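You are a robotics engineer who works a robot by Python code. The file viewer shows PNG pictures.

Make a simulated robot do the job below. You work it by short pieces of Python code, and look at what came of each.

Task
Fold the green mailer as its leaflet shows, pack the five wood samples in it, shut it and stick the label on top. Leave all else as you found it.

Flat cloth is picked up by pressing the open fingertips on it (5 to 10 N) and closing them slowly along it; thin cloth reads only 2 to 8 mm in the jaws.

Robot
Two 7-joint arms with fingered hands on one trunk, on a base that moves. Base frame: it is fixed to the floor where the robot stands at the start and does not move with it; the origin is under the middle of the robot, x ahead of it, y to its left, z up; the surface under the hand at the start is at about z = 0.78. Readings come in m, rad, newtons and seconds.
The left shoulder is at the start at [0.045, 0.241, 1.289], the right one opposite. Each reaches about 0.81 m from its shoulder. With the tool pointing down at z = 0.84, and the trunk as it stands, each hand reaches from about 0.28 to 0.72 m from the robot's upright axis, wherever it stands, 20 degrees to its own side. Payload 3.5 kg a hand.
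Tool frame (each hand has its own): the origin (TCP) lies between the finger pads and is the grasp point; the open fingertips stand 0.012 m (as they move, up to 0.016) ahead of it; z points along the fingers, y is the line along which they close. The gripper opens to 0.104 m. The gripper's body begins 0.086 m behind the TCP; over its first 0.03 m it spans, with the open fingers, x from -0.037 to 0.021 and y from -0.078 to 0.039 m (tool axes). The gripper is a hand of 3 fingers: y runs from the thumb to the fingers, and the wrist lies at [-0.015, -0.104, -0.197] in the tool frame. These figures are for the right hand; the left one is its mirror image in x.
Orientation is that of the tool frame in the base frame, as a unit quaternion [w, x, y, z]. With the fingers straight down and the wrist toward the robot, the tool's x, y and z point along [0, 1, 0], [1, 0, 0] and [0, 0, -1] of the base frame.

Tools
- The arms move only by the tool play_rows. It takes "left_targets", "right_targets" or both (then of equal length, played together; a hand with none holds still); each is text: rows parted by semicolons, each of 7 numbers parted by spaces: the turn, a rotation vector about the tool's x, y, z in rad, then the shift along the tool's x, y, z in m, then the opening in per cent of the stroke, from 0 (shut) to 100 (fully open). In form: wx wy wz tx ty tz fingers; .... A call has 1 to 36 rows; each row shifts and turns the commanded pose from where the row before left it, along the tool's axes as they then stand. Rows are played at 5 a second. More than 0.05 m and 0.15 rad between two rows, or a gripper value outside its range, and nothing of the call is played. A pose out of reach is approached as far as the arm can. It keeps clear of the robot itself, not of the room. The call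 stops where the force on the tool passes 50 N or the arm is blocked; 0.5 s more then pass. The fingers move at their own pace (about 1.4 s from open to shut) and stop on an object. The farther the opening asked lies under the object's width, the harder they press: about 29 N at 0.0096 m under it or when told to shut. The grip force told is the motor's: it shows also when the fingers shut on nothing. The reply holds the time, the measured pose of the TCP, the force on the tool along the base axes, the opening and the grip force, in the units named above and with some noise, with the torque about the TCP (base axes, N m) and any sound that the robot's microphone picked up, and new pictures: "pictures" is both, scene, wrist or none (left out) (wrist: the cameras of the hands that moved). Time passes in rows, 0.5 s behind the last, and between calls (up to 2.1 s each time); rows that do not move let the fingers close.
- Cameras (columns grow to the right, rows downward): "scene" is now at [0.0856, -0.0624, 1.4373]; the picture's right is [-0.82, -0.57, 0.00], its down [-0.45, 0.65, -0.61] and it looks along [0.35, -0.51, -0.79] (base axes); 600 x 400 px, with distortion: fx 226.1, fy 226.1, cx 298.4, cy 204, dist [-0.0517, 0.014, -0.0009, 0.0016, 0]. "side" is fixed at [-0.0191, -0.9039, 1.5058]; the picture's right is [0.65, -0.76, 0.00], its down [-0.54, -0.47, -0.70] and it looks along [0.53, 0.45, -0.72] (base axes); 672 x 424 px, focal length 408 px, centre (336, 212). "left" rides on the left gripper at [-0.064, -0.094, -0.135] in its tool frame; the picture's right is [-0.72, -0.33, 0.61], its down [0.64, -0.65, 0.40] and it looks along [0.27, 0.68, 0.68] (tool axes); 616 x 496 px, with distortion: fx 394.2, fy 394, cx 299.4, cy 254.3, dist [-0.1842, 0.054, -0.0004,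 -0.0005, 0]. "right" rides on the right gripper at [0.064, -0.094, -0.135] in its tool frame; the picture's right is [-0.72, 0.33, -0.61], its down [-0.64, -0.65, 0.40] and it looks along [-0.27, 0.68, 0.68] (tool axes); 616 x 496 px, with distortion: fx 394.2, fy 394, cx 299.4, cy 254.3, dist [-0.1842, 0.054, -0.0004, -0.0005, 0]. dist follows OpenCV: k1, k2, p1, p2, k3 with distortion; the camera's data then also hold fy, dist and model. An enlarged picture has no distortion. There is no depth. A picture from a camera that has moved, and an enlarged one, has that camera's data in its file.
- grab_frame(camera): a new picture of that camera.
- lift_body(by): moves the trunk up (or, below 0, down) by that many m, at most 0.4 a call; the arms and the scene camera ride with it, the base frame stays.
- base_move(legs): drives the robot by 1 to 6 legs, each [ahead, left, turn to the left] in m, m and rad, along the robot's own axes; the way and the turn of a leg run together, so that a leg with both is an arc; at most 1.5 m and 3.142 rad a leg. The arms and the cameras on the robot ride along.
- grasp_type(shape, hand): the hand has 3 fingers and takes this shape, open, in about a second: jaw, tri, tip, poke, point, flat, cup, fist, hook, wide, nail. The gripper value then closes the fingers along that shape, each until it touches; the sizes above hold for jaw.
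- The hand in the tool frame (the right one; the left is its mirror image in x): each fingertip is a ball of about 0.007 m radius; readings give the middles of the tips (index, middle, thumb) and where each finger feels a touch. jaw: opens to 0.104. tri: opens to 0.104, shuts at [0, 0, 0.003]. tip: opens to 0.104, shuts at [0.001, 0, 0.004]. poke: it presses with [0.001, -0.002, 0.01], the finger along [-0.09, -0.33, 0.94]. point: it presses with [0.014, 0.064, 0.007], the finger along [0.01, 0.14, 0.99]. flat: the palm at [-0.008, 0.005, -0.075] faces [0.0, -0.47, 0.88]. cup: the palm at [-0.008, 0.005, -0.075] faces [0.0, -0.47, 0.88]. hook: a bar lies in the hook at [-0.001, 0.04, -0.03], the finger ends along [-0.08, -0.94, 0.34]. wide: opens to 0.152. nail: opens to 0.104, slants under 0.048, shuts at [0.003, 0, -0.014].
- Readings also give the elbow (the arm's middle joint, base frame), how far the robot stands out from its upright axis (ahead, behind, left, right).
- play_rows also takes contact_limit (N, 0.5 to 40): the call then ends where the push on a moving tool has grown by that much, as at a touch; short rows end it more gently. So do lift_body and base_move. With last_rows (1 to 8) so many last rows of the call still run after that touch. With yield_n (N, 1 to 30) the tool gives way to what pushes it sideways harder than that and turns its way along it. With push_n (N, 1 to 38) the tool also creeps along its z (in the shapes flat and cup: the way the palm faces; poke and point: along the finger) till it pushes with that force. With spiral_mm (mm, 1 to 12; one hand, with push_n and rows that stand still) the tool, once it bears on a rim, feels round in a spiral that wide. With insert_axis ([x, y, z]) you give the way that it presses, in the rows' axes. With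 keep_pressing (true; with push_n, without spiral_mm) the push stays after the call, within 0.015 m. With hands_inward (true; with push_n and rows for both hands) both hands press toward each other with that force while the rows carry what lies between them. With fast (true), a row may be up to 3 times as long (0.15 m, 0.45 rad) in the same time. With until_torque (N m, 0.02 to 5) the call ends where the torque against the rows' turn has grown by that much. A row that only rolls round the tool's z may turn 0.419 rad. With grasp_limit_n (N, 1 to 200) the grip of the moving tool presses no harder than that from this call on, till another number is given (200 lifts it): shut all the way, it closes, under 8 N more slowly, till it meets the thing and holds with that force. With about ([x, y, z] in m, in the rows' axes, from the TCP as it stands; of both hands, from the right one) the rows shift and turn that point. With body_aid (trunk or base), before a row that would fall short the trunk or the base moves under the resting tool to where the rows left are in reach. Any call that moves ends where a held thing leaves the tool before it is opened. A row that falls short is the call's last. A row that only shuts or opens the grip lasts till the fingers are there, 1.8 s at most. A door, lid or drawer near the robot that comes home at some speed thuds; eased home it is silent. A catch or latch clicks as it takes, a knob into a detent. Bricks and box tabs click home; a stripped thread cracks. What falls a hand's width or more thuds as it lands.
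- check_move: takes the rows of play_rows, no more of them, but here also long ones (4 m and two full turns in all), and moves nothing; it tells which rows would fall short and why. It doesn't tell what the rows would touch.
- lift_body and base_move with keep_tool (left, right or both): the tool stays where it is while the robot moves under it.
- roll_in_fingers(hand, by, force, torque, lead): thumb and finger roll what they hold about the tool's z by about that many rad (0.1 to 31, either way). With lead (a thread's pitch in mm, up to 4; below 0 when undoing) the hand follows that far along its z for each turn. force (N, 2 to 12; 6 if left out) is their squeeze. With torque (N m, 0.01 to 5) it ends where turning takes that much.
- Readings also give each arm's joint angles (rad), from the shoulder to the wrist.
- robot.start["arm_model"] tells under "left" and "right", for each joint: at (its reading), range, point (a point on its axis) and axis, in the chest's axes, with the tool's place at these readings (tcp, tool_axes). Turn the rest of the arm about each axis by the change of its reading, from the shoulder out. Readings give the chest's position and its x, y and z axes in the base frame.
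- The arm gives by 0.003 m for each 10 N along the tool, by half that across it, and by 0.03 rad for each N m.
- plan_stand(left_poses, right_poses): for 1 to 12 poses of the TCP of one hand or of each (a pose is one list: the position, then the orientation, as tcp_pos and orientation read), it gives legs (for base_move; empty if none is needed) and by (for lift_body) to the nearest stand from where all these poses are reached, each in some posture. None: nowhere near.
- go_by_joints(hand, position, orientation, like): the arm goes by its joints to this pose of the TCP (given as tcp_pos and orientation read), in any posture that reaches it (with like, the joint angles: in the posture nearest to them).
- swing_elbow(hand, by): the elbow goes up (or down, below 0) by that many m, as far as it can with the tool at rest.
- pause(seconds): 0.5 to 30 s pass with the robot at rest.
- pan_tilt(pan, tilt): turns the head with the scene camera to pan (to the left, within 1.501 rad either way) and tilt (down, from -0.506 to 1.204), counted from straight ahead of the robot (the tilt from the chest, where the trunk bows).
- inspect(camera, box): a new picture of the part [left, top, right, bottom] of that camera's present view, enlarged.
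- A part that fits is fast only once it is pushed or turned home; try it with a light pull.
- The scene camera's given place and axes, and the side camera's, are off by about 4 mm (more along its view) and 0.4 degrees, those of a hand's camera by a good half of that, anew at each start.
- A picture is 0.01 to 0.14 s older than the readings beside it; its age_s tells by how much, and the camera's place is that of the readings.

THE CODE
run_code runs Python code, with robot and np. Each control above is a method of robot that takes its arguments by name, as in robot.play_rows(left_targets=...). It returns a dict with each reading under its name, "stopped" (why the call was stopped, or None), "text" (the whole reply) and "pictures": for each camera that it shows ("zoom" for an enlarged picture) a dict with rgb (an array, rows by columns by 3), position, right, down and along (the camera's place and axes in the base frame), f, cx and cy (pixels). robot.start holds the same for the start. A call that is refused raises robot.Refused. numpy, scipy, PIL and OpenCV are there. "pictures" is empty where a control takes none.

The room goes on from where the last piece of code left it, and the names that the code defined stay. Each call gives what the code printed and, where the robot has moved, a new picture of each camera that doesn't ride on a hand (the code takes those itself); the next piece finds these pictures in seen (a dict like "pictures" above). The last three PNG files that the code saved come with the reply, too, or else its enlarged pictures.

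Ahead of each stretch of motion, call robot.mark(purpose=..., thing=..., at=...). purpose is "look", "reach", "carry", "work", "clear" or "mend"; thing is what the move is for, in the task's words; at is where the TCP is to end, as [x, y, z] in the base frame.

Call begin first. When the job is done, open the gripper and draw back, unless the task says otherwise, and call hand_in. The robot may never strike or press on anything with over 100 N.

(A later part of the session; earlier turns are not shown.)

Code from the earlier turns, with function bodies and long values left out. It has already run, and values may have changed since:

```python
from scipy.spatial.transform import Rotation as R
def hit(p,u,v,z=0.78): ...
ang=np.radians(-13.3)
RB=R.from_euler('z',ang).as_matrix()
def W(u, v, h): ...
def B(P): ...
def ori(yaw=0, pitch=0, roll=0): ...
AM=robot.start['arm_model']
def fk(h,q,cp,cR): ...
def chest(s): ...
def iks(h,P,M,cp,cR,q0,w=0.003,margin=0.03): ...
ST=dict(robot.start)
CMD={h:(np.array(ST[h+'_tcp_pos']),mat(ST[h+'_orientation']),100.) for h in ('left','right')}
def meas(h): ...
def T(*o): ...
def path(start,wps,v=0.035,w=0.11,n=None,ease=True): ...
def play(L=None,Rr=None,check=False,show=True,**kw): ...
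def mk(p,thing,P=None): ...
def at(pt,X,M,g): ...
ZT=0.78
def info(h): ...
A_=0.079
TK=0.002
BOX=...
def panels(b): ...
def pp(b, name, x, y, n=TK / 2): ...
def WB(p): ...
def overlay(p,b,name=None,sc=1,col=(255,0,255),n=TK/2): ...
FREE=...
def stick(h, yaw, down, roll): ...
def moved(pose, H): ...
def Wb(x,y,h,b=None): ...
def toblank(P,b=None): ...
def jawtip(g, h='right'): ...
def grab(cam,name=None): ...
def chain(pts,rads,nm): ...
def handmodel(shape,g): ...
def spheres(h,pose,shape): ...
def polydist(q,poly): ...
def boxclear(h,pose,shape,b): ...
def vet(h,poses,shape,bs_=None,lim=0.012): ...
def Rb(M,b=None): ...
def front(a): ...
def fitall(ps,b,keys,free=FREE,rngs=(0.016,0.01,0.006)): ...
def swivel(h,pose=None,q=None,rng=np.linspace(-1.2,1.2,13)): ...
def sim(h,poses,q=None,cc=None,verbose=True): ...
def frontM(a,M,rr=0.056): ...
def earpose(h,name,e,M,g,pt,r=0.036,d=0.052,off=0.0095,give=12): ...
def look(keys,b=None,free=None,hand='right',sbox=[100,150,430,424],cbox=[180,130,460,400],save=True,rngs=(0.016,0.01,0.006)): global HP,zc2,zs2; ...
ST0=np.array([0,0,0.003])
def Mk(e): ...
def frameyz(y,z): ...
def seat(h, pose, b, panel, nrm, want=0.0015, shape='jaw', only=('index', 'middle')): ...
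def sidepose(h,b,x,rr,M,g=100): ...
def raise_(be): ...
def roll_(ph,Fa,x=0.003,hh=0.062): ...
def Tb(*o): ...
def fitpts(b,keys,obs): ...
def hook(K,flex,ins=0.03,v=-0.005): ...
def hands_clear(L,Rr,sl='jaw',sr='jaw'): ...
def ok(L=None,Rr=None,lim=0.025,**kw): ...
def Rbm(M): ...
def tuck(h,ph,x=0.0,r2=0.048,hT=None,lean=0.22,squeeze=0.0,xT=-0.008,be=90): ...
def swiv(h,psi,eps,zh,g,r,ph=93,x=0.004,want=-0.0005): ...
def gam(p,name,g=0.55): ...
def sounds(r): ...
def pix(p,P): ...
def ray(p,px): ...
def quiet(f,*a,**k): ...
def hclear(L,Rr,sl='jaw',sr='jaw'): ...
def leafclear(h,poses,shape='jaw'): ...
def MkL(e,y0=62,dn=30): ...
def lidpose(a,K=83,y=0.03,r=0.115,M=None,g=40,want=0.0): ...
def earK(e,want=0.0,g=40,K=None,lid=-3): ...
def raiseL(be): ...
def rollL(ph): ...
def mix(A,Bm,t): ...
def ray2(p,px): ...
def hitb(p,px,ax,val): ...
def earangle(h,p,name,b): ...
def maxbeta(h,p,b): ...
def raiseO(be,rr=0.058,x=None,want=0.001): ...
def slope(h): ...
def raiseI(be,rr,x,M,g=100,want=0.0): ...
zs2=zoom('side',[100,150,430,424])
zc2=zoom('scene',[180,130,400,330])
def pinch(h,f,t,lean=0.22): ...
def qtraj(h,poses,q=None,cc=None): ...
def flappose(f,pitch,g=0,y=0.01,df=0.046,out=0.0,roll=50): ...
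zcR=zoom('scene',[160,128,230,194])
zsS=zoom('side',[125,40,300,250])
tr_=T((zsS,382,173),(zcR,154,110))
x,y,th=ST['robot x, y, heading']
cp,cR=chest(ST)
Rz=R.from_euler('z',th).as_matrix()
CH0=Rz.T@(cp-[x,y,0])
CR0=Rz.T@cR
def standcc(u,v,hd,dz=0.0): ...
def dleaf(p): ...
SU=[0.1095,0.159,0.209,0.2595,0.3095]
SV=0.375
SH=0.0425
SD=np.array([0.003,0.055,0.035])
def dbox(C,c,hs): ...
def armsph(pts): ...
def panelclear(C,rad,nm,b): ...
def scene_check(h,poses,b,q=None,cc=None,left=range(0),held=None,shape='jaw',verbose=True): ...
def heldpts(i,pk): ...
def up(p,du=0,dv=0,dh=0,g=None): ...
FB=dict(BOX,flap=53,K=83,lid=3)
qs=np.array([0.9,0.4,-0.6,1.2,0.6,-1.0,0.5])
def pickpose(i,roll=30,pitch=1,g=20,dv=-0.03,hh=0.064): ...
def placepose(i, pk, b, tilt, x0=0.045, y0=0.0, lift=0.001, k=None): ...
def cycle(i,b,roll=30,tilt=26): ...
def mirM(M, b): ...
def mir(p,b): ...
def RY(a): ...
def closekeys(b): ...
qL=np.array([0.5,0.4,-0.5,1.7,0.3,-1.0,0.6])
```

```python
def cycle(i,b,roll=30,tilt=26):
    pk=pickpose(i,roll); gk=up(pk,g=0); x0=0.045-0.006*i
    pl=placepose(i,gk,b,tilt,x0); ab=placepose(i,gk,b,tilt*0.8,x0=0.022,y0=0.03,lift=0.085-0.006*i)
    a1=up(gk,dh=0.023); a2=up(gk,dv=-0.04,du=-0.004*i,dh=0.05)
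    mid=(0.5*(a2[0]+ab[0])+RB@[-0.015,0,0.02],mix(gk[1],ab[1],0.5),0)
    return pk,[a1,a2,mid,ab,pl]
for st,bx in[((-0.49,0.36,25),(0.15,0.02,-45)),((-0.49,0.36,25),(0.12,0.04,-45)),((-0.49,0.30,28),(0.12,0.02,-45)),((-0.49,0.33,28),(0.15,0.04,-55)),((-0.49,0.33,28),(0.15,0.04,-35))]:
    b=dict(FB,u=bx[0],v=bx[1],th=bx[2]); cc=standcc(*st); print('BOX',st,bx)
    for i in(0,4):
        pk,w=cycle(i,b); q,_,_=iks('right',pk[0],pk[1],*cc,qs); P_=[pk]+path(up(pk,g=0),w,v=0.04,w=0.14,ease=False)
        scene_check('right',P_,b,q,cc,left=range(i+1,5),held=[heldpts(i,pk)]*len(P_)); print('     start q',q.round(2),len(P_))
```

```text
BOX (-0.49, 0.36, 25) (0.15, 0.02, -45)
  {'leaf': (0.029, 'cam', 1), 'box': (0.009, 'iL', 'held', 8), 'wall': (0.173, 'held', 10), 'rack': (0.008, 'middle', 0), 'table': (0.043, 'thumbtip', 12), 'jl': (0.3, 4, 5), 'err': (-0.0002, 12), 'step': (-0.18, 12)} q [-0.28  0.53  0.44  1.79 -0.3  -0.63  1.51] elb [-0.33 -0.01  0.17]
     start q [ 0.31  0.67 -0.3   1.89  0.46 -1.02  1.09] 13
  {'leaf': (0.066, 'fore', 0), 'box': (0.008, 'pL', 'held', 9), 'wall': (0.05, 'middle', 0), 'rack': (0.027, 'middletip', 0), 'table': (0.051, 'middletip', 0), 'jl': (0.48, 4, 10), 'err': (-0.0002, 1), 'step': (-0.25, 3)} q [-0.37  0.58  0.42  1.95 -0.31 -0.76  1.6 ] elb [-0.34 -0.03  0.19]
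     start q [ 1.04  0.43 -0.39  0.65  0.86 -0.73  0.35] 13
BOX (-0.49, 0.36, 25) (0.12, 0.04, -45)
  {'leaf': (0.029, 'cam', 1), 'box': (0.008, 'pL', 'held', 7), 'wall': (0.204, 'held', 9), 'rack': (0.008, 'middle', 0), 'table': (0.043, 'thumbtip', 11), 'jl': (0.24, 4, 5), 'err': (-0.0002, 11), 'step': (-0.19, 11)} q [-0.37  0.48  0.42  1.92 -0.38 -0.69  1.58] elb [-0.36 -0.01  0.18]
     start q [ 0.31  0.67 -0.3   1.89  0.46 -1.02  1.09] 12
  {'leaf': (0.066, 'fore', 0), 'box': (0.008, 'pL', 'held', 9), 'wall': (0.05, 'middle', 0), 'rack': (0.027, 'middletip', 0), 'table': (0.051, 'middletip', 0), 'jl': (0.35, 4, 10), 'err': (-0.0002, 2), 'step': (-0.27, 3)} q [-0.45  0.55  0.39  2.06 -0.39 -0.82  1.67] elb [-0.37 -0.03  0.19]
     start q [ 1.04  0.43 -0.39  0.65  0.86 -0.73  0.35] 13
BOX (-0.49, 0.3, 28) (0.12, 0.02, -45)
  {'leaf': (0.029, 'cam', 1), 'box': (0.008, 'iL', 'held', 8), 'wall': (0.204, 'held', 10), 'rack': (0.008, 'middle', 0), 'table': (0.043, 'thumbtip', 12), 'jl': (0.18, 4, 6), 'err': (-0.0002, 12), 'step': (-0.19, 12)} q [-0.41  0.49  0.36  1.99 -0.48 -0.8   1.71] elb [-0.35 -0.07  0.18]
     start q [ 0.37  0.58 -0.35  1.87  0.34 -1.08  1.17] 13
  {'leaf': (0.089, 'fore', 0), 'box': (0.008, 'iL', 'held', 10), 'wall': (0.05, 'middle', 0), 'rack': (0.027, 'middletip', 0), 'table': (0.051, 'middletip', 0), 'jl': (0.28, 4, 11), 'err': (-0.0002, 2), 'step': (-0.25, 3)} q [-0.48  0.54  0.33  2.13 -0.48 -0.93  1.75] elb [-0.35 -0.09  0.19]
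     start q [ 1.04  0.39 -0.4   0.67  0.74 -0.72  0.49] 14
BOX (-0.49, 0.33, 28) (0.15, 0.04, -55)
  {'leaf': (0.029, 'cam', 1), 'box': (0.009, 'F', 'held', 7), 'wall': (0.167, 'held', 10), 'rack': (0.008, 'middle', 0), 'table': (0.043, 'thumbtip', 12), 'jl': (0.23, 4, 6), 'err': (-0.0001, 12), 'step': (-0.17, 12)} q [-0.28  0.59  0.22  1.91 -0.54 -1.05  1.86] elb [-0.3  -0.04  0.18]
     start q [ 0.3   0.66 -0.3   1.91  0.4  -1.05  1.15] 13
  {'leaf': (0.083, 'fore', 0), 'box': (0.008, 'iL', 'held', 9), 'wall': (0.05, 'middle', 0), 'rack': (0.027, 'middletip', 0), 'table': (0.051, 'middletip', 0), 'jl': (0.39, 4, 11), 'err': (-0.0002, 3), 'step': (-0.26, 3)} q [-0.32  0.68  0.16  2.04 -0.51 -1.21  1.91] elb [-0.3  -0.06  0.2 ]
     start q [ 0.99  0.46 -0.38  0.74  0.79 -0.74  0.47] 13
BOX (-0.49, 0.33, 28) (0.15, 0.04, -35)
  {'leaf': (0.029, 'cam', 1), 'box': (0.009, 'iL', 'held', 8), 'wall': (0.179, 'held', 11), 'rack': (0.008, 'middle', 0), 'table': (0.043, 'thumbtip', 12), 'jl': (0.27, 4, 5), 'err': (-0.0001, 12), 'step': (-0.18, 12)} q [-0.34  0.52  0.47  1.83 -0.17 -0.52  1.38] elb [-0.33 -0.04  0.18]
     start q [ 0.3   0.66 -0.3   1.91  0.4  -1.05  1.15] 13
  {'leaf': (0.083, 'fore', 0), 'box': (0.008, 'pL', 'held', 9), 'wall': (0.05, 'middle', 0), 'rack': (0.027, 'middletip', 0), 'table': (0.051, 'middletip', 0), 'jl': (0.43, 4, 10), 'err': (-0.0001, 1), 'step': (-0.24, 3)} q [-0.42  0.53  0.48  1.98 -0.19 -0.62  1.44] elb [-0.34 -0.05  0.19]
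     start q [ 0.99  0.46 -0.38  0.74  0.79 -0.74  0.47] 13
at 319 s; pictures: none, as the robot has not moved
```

```python
def RP(x,y,z,st=None):  # robot frame -> base frame
    X,Y,th=ST['robot x, y, heading'] if st is None else (*W(st[0],st[1],0)[:2],ang+np.radians(st[2]))
    return np.array([X,Y,0])+R.from_euler('z',th).as_matrix()@[x,y,z]
P0,M0,_=CMD['right']; FB=dict(BOX,flap=53,K=83,lid=3)
rel=[(P0+[0,0,0.004],M0,20),(P0+[0,0,0.009],M0,45)]
wallp=lambda b,g,dh=0,y=0.022: at(ST0,Wb(-0.0838-dh*0.09,y,0.055+dh,b),Rb(ori(0,5,14),b),g)
w1=(P0+RB@[-0.05,-0.02,0.012],Rb(ori(0,66,44)),50); w2=(Wb(-0.075,0.0,0.17),Rb(ori(0,25,25)),35)
Ra=path(CMD['right'],rel,n=4,ease=False)+path(rel[-1],[w1,w2,wallp(BOX,26,0.045),wallp(BOX,24)],v=0.028,w=0.12)
vet('right',Ra[6:],'jaw',FB); q,*_=sim('right',Ra); print(len(Ra))
PL,ML,_=CMD['left']; ql=toblank(meas('left')[0])
park=(RP(0.33,0.26,0.93),ori(-32,58,0),30)
l0=[(PL,ML,0)]*4+[(PL+[0,0,0.003],ML,16),(PL+[0,0,0.006],ML,28)]
La=l0+path(l0[-1],[(Wb(ql[0]-0.012,ql[1]+0.002,0.10),Rb(ori(-84,2,10)),30),(Wb(-0.06,0.2,0.14),Rb(ori(-60,30,5)),30),park],v=0.028,w=0.12)
vet('left',La[6:],'jaw',FB); hands_clear(La,Ra); print(len(La),ok(La,Ra))
# push, drive with the tool kept, turn the box
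bM=dict(FB,u=0.075,v=-0.01,th=-2); bP=dict(FB,u=0.15,v=0.03,th=-40); SP=(-0.49,0.33,26)
Rp=path(wallp(BOX,0),[wallp(bM,0)],v=0.03); q,o=scene_check('right',Rp,None,q)
for t in np.linspace(0,1,8)[1:]:
    cc=standcc(-0.684+t*0.194,0.0625+t*0.2675,26*t); q,o=scene_check('right',[Rp[-1]],None,q,cc,verbose=False); print('   ',q.round(2),o['jl'],o['leaf'],o['err'])
Rq=path(Rp[-1],[wallp(bP,0)],v=0.03,w=0.1); q,o=scene_check('right',Rq,None,q,cc)
pk,w=cycle(0,bP); q,o=scene_check('right',path(Rq[-1],[wallp(bP,25,0.06),up(pk,dv=-0.04,dh=0.05),pk]),None,q,cc)
```

```text
vet right {'flap': (0.0112, 'middletip', 0), 'F': (0.0106, 'indextip', 13)}
right sim err 0.013 leaf (0.265, 'tcp', 21) wall (0.147, 'upper', 9) table (0.09, 'fore', 0) jlim (0.03, 4, 11) elbow [-0.63 -0.17  0.12] q [ 0.04  0.03 -0.79  2.2  -0.41 -1.43  0.8 ]
22
 vet left {'sL': (0.0098, 'thumb', 0), 'pL': (0.0099, 'middletip', 2), 'iL': (0.0085, 'middletip', 0)}
 hands (0.096, 'index', 'thumbtip', 8)
left sim err 0.000 leaf (0.133, 'wrist', 0) wall (0.604, 'palm', 0) table (0.144, 'cam', 0) jlim (0.03, 5, 17) elbow [-0.8   0.48  0.25] q [-0.81  0.6   0.31  2.24  2.83 -0.51 -2.25]
right sim err 0.013 leaf (0.265, 'tcp', 21) wall (0.147, 'upper', 9) table (0.09, 'fore', 0) jlim (0.03, 4, 11) elbow [-0.63 -0.17  0.12] q [ 0.04  0.03 -0.79  2.2  -0.41 -1.43  0.8 ]
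24 rows: right hand would fall short: row 12, 13, 17 (row 12: joint 4 at its end (1 is at the shoulder); short by 0.005 m and 0.035 rad; another posture of the arm reaches the last pose; with body_aid the robot looks for a place from which the rows are in reach) NOT GOOD
24 False
  {'leaf': (0.233, 'cam', 12), 'box': (9,), 'wall': (0.251, 'upper', 0), 'rack': (0.291, 'indextip', 14), 'table': (0.044, 'middletip', 2), 'jl': (0.32, 4, 0), 'err': (-0.0001, 0), 'step': (-0.14, 12)} q [ 0.9  -0.07 -0.42  0.99  0.11 -0.97  0.53] elb [-0.39 -0.14  0.22]
    [ 0.72  0.09 -0.36  1.34  0.16 -1.11  0.52] (0.5, 2, 0) (0.233, 'cam', 0) (0,)
    [ 0.55  0.25 -0.26  1.61  0.23 -1.18  0.52] (0.65, 2, 0) (0.233, 'cam', 0) (0,)
    [ 0.36  0.4  -0.13  1.81  0.32 -1.21  0.53] (0.7, 4, 0) (0.233, 'cam', 0) (0,)
    [ 0.14  0.52  0.04  1.97  0.43 -1.19  0.54] (0.54, 4, 0) (0.233, 'cam', 0) (0,)
    [-0.14  0.61  0.27  2.08  0.55 -1.11  0.53] (0.43, 4, 0) (0.233, 'cam', 0) (0,)
    [-0.45  0.61  0.53  2.15  0.69 -0.99  0.48] (0.36, 4, 0) (0.233, 'cam', 0) (0,)
    [-0.72  0.54  0.76  2.16  0.88 -0.86  0.35] (0.35, 4, 0) (0.233, 'cam', 0) (0,)
  {'leaf': (0.119, 'cam', 8), 'box': (9,), 'wall': (0.275, 'index', 9), 'rack': (0.193, 'thumbtip', 9), 'table': (0.044, 'middletip', 0), 'jl': (0.31, 4, 2), 'err': (-0.0002, 0), 'step': (-0.15, 2)} q [ 0.03  0.34  0.27  2.08 -0.13 -1.46  1.05] elb [-0.28  0.04  0.13]
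  {'leaf': (0.028, 'cam', 11), 'box': (9,), 'wall': (0.25, 'middle', 11), 'rack': (0.027, 'middletip', 14), 'table': (0.051, 'middletip', 14), 'jl': (0.3, 4, 3), 'err': (-0.0001, 0), 'step': (-0.1, 2)} q [ 0.28  0.25  0.    1.88  0.31 -1.2   0.71] elb [-0.23  0.11  0.13]
at 319 s; pictures: scene, side
```

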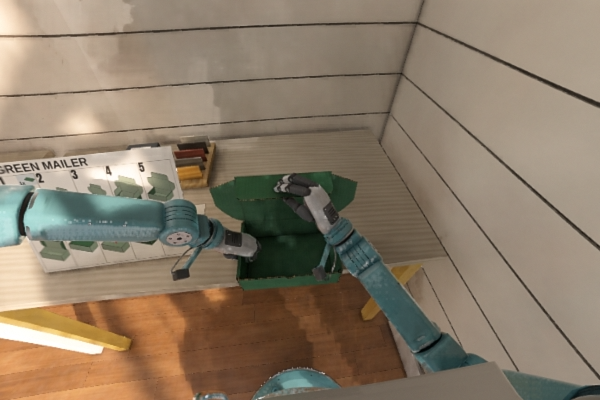

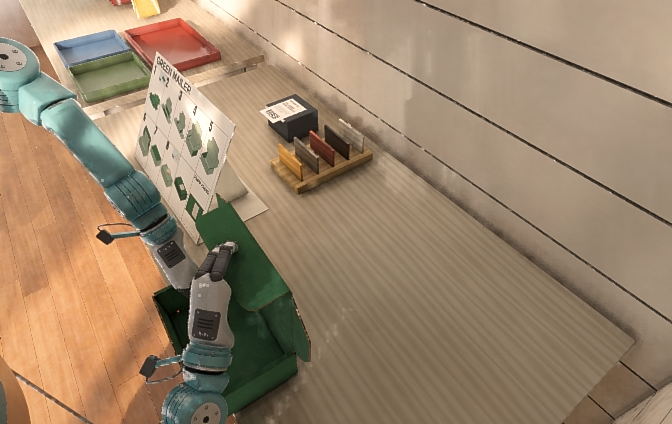

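```python
cp,cR=chest(ST)
for qq in([0.1,0.35,-0.4,1.9,0.3,-0.9,0.4],[0.0,0.3,-0.3,1.9,0.3,-0.6,0.4],[-0.1,0.3,-0.3,2.0,0.3,-0.7,0.5]):
    p,m,pts,_=fk('left',np.array(qq),cp,cR); print(B(p).round(3),(RB.T@m).T.round(2).tolist(),'elb',B(pts[3]).round(2))
    cc=standcc(*SP); p2,m2,_,_=fk('left',np.array(qq),*cc); scene_check('left',[(p2,m2,30)],None,np.array(qq),cc); print('    at SP',B(p2).round(3))
b1=dict(FB,u=-0.125,v=0.01,th=-2.4)
PL,ML,_=CMD['left']; dL=W(b1['u'],b1['v'],0)-W(BOX['u'],BOX['v'],0)
l1=(PL+dL+[0,0,0.004],ML,0)
n=14
Lp=[(PL+[0,0,0.001*k],ML,0) for k in(1,2,3,4)]; Lp+=path(Lp[-1],[l1],n=10)
Ra=path(CMD['right'],rel,n=4,ease=False)
Ra+=path(rel[-1],[(P0+RB@[-0.004,-0.015,0.012],Rb(ori(0,64,44)),50),(W(-0.2,0.025,0.17),Rb(ori(0,25,25)),35),wallp(b1,26,0.045),wallp(b1,24)],v=0.026,w=0.11)
bs=[dict(FB,u=BOX['u']+t*(b1['u']-BOX['u']),v=BOX['v']+t*(b1['v']-BOX['v'])) for t in [np.clip((Lp[min(i,13)][0]-PL)[:2]@dL[:2]/(dL[:2]@dL[:2]),0,1) for i in range(len(Ra))]]
vet('right',Ra[5:],'jaw',bs[5:]); hands_clear(Lp,Ra); scene_check('left',Lp,None); scene_check('right',Ra,None); print(ok(Lp,Ra))
```

```text
[-0.235  0.185 -0.025] [[0.19, 0.94, -0.27], [0.98, -0.16, 0.13], [0.08, -0.29, -0.95]] elb [-0.6   0.39  0.13]
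  {'leaf': (-0.011, 'thumb', 0), 'box': (9,), 'wall': (0.503, 'index', 0), 'rack': (0.268, 'index', 0), 'table': (-0.01, 'thumb', 0), 'jl': (0.61, 4, 0), 'err': (0,), 'step': (0,)} q [ 0.1   0.35 -0.4   1.9   0.3  -0.9   0.4 ] elb [-0.56  0.66  0.13]
    at SP [-0.138  0.636 -0.025]
[-0.212  0.188  0.001] [[0.16, 0.91, -0.39], [0.94, -0.02, 0.34], [0.31, -0.42, -0.85]] elb [-0.63  0.38  0.13]
  {'leaf': (-0.013, 'palmtip', 0), 'box': (9,), 'wall': (0.493, 'index', 0), 'rack': (0.262, 'indextip', 0), 'table': (-0.009, 'thumb', 0), 'jl': (0.61, 4, 0), 'err': (0,), 'step': (0,)} q [ 0.   0.3 -0.3  1.9  0.3 -0.6  0.4] elb [-0.58  0.64  0.13]
    at SP [-0.119  0.649  0.001]
[-0.259  0.176 -0.008] [[0.08, 0.88, -0.48], [0.98, 0.02, 0.21], [0.2, -0.48, -0.85]] elb [-0.66  0.38  0.13]
  {'leaf': (-0.01, 'middle', 0), 'box': (9,), 'wall': (0.528, 'index', 0), 'rack': (0.272, 'indextip', 0), 'table': (-0.009, 'thumb', 0), 'jl': (0.51, 4, 0), 'err': (0,), 'step': (0,)} q [-0.1  0.3 -0.3  2.   0.3 -0.7  0.5] elb [-0.61  0.63  0.13]
    at SP [-0.156  0.617 -0.008]
 vet right {'flap': (-0.0064, 'middle', 0), 'F': (0.0105, 'indextip', 16)}
 hands (0.045, 'index', 'index', 20)
  {'leaf': (0.075, 'fore', 13), 'box': (9,), 'wall': (0.508, 'wrist', 13), 'rack': (0.26, 'thumbtip', 13), 'table': (0.023, 'indextip', 0), 'jl': (0.39, 3, 0), 'err': (-0.0002, 0), 'step': (-0.1, 6)} q [ 1.57  0.37 -1.96  1.25  1.89 -0.61 -0.96] elb [-0.33  0.39  0.37]
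  {'leaf': (0.253, 'indextip', 22), 'box': (9,), 'wall': (0.148, 'fore', 10), 'rack': (0.372, 'index', 23), 'table': (0.045, 'thumbtip', 23), 'jl': (0.25, 4, 12), 'err': (-0.0001, 0), 'step': (-0.17, 8)} q [ 0.44  0.19 -0.75  1.94 -0.05 -1.38  0.93] elb [-0.51 -0.22  0.14]
left sim err 0.000 leaf (0.067, 'fore', 13) wall (0.5, 'fore', 13) table (0.143, 'cam', 7) jlim (0.39, 3, 0) elbow [-0.33  0.39  0.37] q [ 1.57  0.37 -1.96  1.25  1.89 -0.61 -0.96]
right sim err 0.000 leaf (0.259, 'tcp', 22) wall (0.144, 'upper', 10) table (0.09, 'fore', 0) jlim (0.25, 4, 12) elbow [-0.51 -0.22  0.14] q [ 0.44  0.19 -0.75  1.94 -0.05 -1.38  0.93]
24 rows: every row is in reach 
True
at 319 s; pictures: scene, side
```

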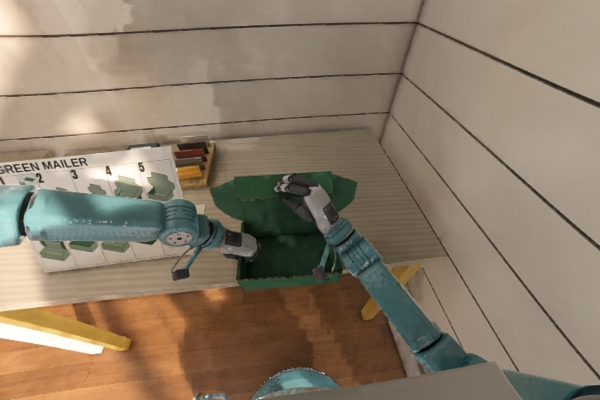

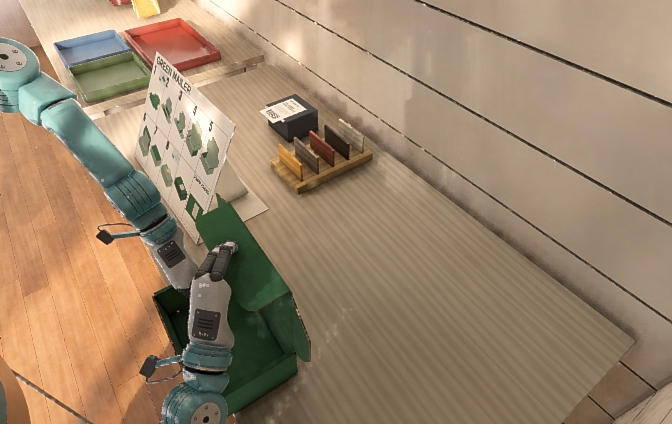

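```python
Ra2=Ra[:-4]
mk('carry','green mailer',l1[0]); r=play(Lp,Ra2); sounds(r)
if not r['stopped']: CMD['left']=l1
info('left'); BOX.update(b1)
b2=look(('u','v','th','K','lid','flap'),free={k:FREE[k] for k in('flap','wR','wL')}|{'F':[2,7],'sL':[0,2]},hand='right',cbox=[200,100,420,300],sbox=[130,130,460,404],rngs=(0.016,0.008,0.005))
```

```text
t 323.5 stopped: None
left B [-0.1277  0.1304  0.04  ] F [0.3 0.2 0.1] w 0.0079 gf 21.8 elb [-0.33  0.39  0.37]
right B [-0.2144  0.0355  0.1151] F [-0.1  0.2  0.4] w 0.0291 gf 0.0 elb [-0.49 -0.23  0.15]
>> ['left_touch: [[-0.0066, 0.0068, 0.0038], [0.0111, 0.0049, 0.0028], [-0.002, -0.0049, 0.0015]]', "left joints allow a turn about the tool's z of: [0.873, -0.175]", "right joints allow a turn about the tool's z of: [0.873, -4.363]"]
[]
tips [[-0.1329, 0.1205, 0.0329], [-0.1154, 0.1208, 0.0382], [-0.1289, 0.1394, 0.0388]] tool [[-0.0064, 0.0107, 0.0045], [0.0118, 0.0099, 0.0032], [-0.0016, -0.0088, 0.002]] T [-0.09  0.01 -0.01]
{'u': -0.1098, 'v': 0.0098, 'th': 5.3261, 'K': 89.9996, 'lid': 5.807, 'flap': 52.1618} n 25 rms mm 0.18
at 324 s; pictures: scene, side, a.png, b.png, c.png
```

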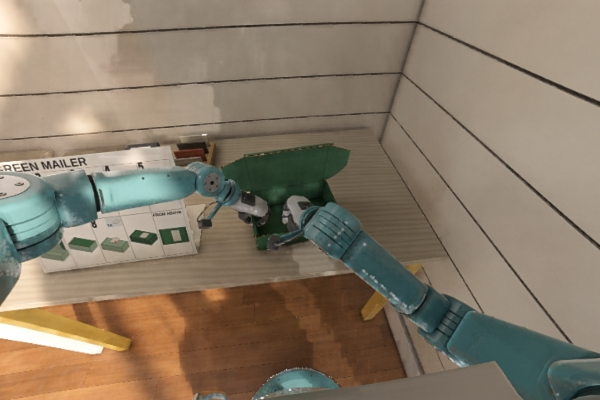

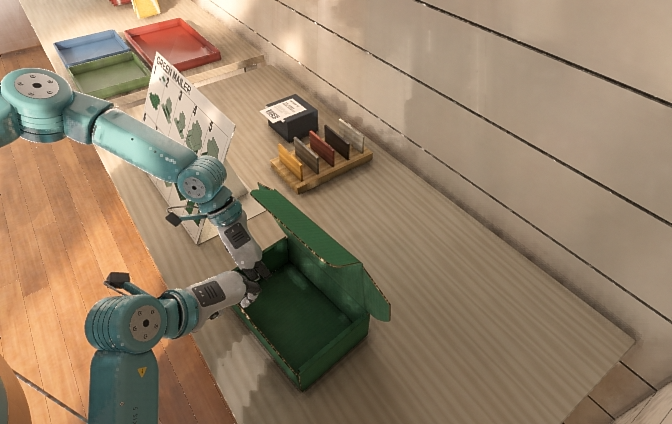

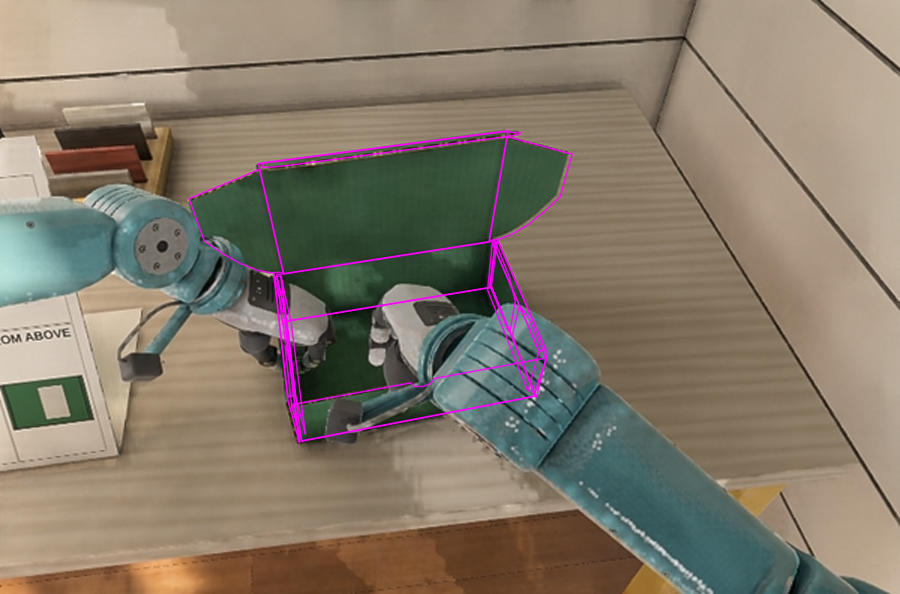

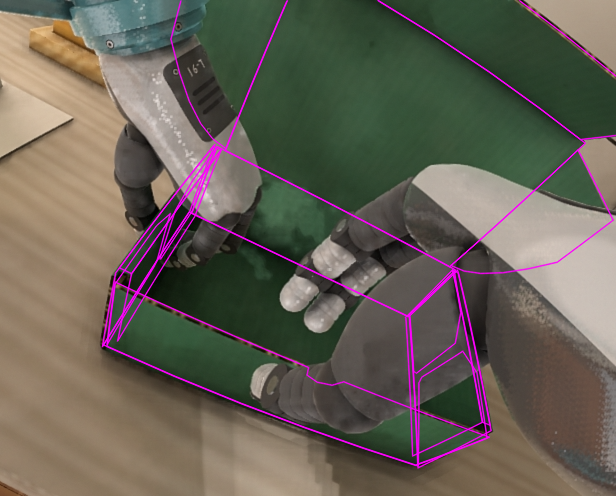

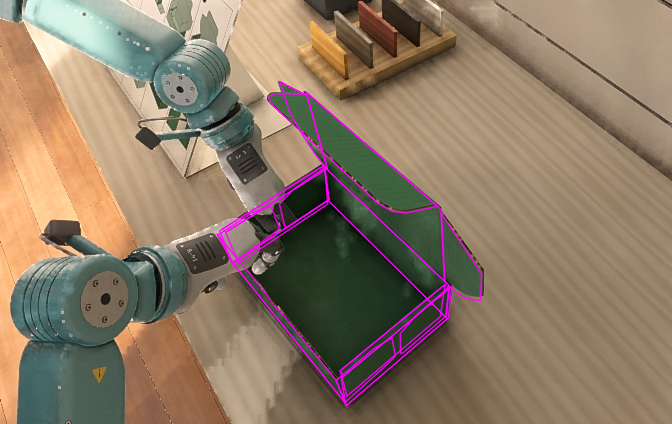

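```python
FE={k:FREE[k] for k in('flap','wR','wL')}|{'F':[2,7],'sL':[0,2],'sR':[0,2]}
b2=fitall([zs2,zc2,HP],dict(b2,K=88),('u','v','th','K','lid','flap'),free=FE,rngs=(0.008,0.005,0.004))
b2=fitall([zs2,zc2,HP],b2,('u','v','th','K','lid','flap','F'),free=FE,rngs=(0.005,0.004))
BOX.update({k:float(b2[k]) for k in('u','v','th','K','lid','flap')}); 
if 80<b2['F']<92: BOX['F']=float(b2['F'])
overlay(HP,BOX,'b.png')
def wallp(b,g,dh=0,y=0.022):
    x=pp(dict(b,u=0,v=0,th=0),'F',-(A_+0.055+dh),y)[0]; return at(ST0,Wb(x,y,0.055+dh,b),Rb(ori(0,4,14),b),g)
Rd=path(CMD['right'],[wallp(BOX,26,0.035,0.015),wallp(BOX,22,0,0.015)],v=0.018); Rd+=[wallp(BOX,g,0,0.015) for g in(10,0,0)]
vet('right',Rd[:-3],'jaw'); hands_clear([meas('left')+(8,)],Rd); print(ok(None,Rd))
```

```text
{'u': -0.1119, 'v': 0.0094, 'th': 6.1972, 'K': 84.1755, 'lid': 13.3796, 'flap': 49.2644} n 80 rms mm 0.87
{'u': -0.112, 'v': 0.0093, 'th': 6.1589, 'K': 83.6139, 'lid': 14.2287, 'flap': 48.8444, 'F': 85.1735} n 82 rms mm 0.9
 vet right {'F': (0.0098, 'middletip', 5)}
 hands (0.048, 'index', 'indextip', 0)
right sim err 0.000 leaf (0.27, 'tcp', 0) wall (0.172, 'upper', 3) table (0.152, 'wrist', 5) jlim (0.42, 4, 0) elbow [-0.49 -0.25  0.15] q [ 0.51  0.31 -0.73  1.93  0.19 -1.3   0.82]
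9 rows: every row is in reach 
True
at 324 s; pictures: scene, side, b.png
```

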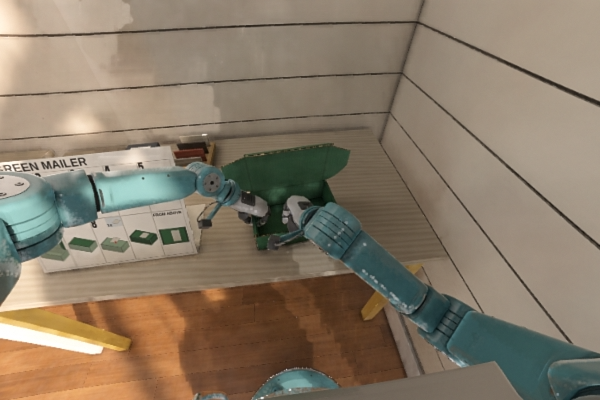

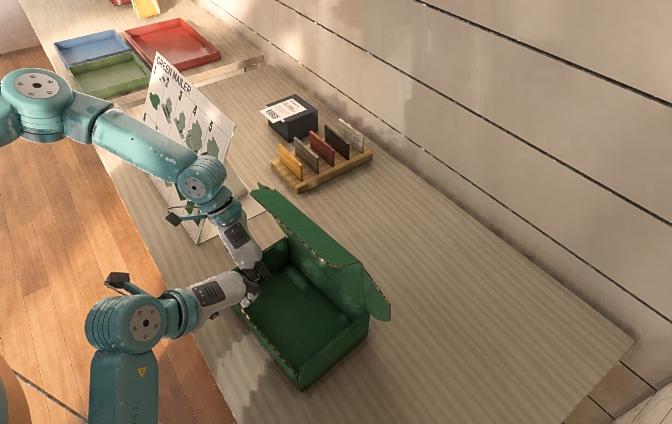

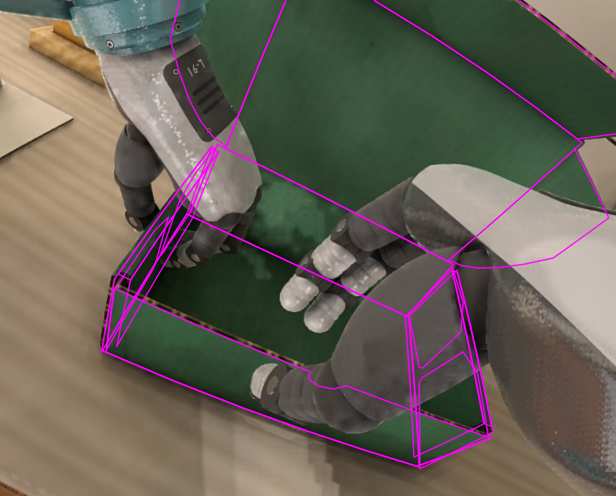

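```python
import inspect as _i, linecache
ks=sorted([k for k in linecache.cache if k.startswith('code')],key=lambda s:int(s[4:]) if s[4:].isdigit() else -1)
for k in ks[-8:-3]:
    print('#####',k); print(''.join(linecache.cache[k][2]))
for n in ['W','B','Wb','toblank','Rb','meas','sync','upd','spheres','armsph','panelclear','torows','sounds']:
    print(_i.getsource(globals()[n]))
p1=grab('side'); p2=grab('scene'); p3=grab('right')
overlay(p1,BOX,'a.png',1.5); overlay(p2,BOX,'b.png',1.6); overlay(p3,BOX,'c.png')
```

```text
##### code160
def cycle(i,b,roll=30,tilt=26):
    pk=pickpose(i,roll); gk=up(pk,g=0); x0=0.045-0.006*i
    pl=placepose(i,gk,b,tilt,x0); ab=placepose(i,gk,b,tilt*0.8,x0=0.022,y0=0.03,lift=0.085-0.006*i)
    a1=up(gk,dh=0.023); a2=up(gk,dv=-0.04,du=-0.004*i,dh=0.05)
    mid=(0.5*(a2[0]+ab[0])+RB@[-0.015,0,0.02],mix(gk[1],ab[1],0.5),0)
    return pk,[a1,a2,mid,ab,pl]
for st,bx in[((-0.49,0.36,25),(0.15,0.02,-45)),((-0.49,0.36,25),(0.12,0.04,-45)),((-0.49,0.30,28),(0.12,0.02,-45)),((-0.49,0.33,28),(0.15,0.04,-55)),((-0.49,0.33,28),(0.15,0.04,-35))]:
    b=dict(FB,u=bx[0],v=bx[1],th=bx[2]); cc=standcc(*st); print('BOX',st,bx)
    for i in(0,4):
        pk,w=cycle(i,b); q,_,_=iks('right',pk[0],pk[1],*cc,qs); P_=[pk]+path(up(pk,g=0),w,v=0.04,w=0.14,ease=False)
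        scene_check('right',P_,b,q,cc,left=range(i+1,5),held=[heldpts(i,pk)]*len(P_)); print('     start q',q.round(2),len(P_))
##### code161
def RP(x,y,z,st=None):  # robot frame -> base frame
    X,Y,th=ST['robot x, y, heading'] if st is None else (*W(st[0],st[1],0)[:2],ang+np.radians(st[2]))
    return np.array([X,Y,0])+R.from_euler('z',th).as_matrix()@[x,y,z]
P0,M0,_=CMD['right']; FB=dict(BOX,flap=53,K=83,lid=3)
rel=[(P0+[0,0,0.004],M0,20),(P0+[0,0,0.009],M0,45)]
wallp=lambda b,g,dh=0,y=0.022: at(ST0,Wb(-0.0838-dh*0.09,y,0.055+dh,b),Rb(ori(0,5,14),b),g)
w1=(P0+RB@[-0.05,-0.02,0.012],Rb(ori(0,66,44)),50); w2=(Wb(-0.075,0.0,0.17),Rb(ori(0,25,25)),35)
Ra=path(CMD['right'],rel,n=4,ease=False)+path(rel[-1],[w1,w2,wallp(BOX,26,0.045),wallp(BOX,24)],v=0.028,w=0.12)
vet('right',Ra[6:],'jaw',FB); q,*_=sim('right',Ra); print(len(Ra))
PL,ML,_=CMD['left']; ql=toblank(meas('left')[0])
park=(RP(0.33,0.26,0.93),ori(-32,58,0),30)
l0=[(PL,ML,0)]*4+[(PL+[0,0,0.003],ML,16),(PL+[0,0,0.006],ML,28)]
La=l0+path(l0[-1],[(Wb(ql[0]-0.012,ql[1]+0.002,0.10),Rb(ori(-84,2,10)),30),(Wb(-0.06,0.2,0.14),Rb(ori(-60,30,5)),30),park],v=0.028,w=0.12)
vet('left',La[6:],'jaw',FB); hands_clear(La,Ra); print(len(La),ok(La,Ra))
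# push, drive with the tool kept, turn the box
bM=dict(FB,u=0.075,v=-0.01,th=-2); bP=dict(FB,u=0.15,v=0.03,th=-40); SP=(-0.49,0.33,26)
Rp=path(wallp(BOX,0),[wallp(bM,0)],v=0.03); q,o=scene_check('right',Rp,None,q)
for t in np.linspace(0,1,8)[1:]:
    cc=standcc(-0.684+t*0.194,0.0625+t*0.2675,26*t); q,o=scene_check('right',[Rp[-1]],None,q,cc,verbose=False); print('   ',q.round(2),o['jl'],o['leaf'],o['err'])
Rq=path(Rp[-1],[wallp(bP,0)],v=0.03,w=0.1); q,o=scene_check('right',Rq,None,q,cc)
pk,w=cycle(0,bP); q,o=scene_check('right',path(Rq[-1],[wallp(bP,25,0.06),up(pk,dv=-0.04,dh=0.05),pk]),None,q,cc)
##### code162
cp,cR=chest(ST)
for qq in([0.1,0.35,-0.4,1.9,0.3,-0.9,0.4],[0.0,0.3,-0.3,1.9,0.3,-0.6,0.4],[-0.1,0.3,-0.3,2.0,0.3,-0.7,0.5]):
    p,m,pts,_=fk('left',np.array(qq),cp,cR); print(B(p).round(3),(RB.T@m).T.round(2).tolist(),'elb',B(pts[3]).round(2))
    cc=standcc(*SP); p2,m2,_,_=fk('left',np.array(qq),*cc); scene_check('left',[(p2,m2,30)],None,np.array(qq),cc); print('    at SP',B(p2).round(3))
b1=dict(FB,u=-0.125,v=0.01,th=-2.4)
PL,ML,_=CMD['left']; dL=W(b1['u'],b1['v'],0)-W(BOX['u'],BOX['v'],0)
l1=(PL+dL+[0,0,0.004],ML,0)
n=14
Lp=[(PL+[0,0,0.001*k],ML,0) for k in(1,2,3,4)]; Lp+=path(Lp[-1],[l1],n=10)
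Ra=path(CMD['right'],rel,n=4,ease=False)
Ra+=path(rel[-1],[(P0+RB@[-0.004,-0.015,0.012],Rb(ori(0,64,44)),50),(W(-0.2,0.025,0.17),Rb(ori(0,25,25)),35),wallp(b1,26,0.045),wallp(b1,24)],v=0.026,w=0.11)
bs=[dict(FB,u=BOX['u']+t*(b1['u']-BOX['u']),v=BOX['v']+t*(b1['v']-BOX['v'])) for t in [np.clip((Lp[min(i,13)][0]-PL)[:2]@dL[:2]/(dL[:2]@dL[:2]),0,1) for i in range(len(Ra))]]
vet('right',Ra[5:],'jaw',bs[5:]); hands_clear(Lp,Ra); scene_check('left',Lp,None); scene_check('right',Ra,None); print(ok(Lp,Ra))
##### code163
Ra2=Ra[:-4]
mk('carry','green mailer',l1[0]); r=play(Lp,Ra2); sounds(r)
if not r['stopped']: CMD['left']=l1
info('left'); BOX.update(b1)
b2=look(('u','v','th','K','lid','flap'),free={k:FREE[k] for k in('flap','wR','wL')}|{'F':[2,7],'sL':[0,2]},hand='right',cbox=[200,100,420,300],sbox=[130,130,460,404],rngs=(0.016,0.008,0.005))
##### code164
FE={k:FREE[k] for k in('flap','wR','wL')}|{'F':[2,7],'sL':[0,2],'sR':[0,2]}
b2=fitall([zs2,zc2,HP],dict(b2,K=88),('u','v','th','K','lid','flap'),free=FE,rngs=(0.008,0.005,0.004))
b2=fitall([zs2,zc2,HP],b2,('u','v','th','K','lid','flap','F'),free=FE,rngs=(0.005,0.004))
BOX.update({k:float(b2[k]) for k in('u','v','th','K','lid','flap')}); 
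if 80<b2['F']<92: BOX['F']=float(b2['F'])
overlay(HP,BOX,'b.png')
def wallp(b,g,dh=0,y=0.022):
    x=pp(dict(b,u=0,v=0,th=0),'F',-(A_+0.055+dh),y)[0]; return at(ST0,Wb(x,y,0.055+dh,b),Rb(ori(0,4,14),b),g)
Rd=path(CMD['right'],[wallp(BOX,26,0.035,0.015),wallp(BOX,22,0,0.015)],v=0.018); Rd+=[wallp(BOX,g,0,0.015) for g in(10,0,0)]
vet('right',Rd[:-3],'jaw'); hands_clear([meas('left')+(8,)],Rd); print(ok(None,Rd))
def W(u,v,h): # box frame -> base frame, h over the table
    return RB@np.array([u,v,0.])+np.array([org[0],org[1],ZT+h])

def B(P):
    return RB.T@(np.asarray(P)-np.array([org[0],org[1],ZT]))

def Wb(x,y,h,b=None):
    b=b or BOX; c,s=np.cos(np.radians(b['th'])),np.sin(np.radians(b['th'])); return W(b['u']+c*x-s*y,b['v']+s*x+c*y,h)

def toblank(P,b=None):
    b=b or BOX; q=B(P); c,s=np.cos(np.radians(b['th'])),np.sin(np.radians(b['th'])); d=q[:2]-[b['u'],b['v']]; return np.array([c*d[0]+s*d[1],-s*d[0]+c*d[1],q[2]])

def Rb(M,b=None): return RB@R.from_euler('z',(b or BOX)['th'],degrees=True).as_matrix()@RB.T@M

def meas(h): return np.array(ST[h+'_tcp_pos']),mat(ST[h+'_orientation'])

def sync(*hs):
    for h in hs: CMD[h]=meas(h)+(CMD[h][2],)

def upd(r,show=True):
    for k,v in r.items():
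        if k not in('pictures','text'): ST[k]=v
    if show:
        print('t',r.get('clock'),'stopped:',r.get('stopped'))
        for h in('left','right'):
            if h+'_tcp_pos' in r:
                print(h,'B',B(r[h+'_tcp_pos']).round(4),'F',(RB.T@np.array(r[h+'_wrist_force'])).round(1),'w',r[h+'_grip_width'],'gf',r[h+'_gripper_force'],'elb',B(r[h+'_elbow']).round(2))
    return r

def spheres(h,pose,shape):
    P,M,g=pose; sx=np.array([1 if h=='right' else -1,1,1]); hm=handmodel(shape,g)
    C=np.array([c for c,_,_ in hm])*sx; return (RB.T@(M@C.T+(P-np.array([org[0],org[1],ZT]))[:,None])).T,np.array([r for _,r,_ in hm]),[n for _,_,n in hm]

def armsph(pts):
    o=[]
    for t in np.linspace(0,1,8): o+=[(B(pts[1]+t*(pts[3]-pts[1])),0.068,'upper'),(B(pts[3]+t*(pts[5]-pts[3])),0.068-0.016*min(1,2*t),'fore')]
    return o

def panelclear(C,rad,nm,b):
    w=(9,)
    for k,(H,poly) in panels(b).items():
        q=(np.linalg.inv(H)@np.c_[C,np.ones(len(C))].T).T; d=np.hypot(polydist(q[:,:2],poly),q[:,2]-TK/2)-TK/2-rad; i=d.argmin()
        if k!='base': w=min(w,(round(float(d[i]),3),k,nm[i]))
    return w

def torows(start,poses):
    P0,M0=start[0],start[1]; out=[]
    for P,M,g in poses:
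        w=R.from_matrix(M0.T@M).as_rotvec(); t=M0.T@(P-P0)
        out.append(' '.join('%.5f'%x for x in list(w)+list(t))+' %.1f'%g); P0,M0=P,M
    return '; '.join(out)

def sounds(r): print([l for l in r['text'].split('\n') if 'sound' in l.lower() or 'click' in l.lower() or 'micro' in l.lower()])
at 324 s; pictures: a.png, b.png, c.png
```

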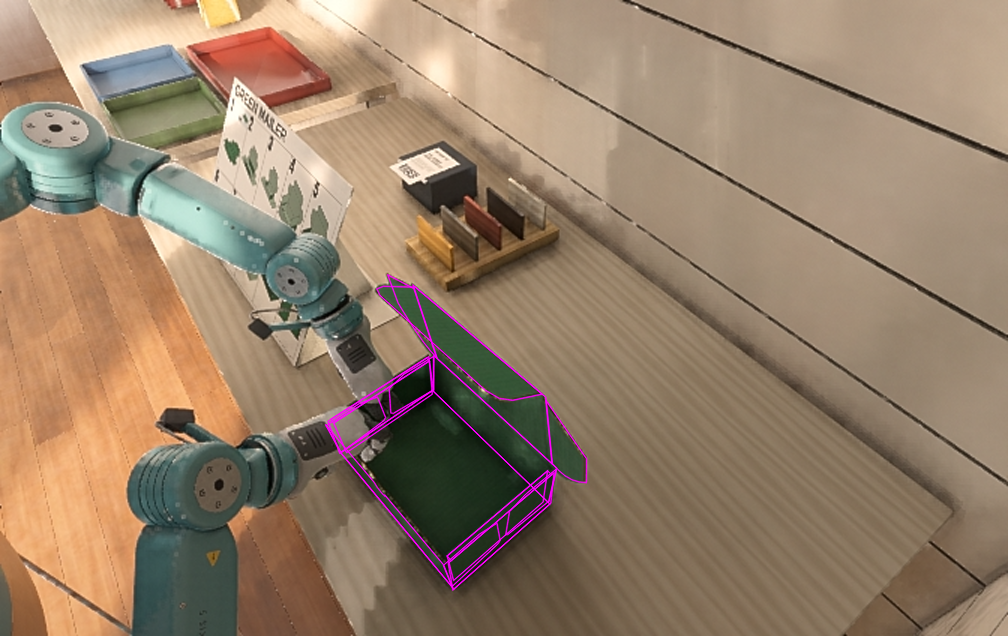

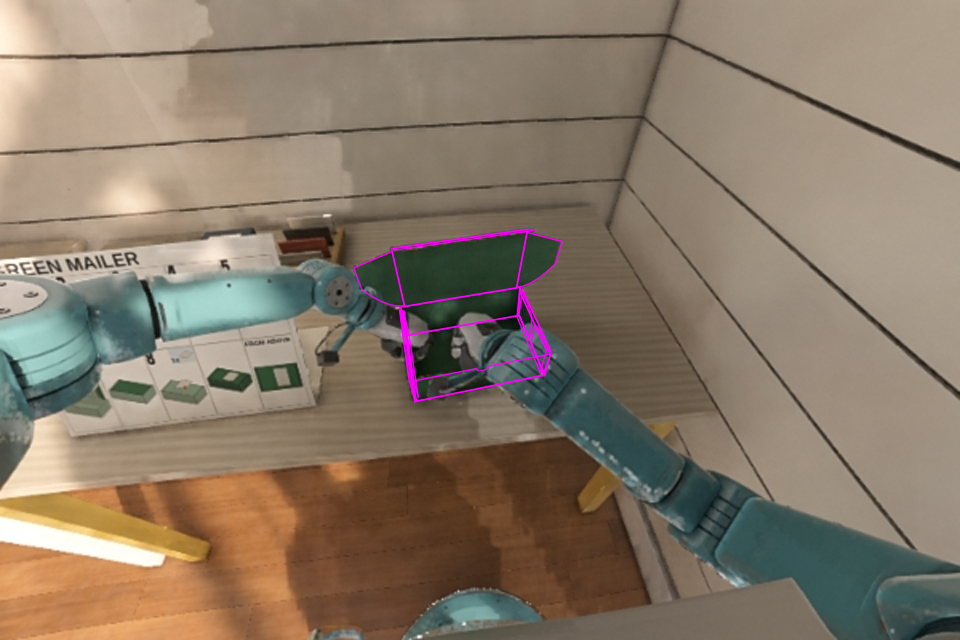

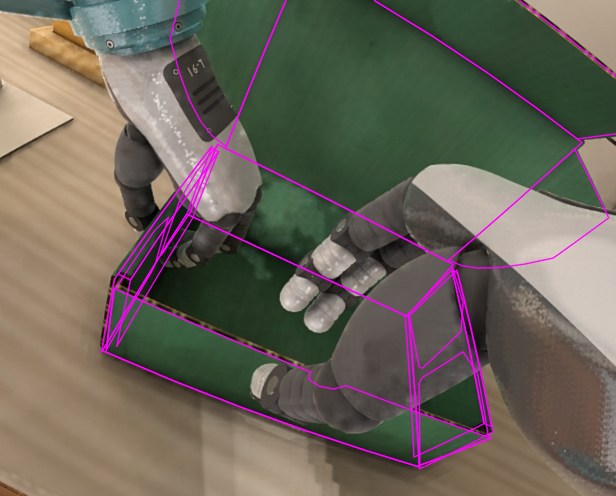

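```python
mk('reach','green mailer',Rd[-1][0]); r=play(None,Rd); sounds(r); info('right'); info('left')
b2=look(('u','v','th','K','lid','flap'),free=FE,hand='right',cbox=[200,100,420,300],sbox=[130,130,460,404],rngs=(0.008,0.005))
```

```text
t 327.3 stopped: None
left B [-0.1277  0.1302  0.0401] F [-0.  -1.1  0.8] w 0.0072 gf 22.7 elb [-0.33  0.4   0.37]
right B [-0.1964  0.0157  0.0579] F [-1.4  1.2  0.5] w 0.0024 gf 22.0 elb [-0.49 -0.25  0.15]
>> ['left_mean force: [-0.08, -0.39, -0.3]', 'left_touch: [[-0.0058, 0.0068, 0.0045], [0.012, 0.0052, 0.0042], [-0.0002, -0.0044, 0.0009]]', 'right_mean force: [0.19, 0.41, 0.11]', 'right_touch: [[0.0042, 0.001, 0.0029], [-0.0113, 0.0005, 0.0024], [0.0, -0.0025, 0.0019]]', "right joints allow a turn about the tool's z of: [1.222, -3.665]"]
[]
tips [[-0.1905, 0.0209, 0.0565], [-0.1893, 0.0065, 0.053], [-0.2022, 0.0155, 0.0561]] tool [[0.0039, 0.0063, 0.0029], [-0.0109, 0.0057, 0.0028], [0.0, -0.0059, 0.0014]] T [-0.01 -0.06  0.02]
tips [[-0.1328, 0.1203, 0.033], [-0.1161, 0.1211, 0.0375], [-0.1288, 0.1384, 0.0392]] tool [[-0.0064, 0.0107, 0.0045], [0.0109, 0.0095, 0.0039], [-0.0014, -0.008, 0.0016]] T [-0.09 -0.01  0.05]
{'u': -0.1141, 'v': 0.0077, 'th': 4.6288, 'K': 78.4342, 'lid': 21.5604, 'flap': 46.0489} n 85 rms mm 1.07
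at 327 s; pictures: scene, side, a.png, b.png, c.png
```

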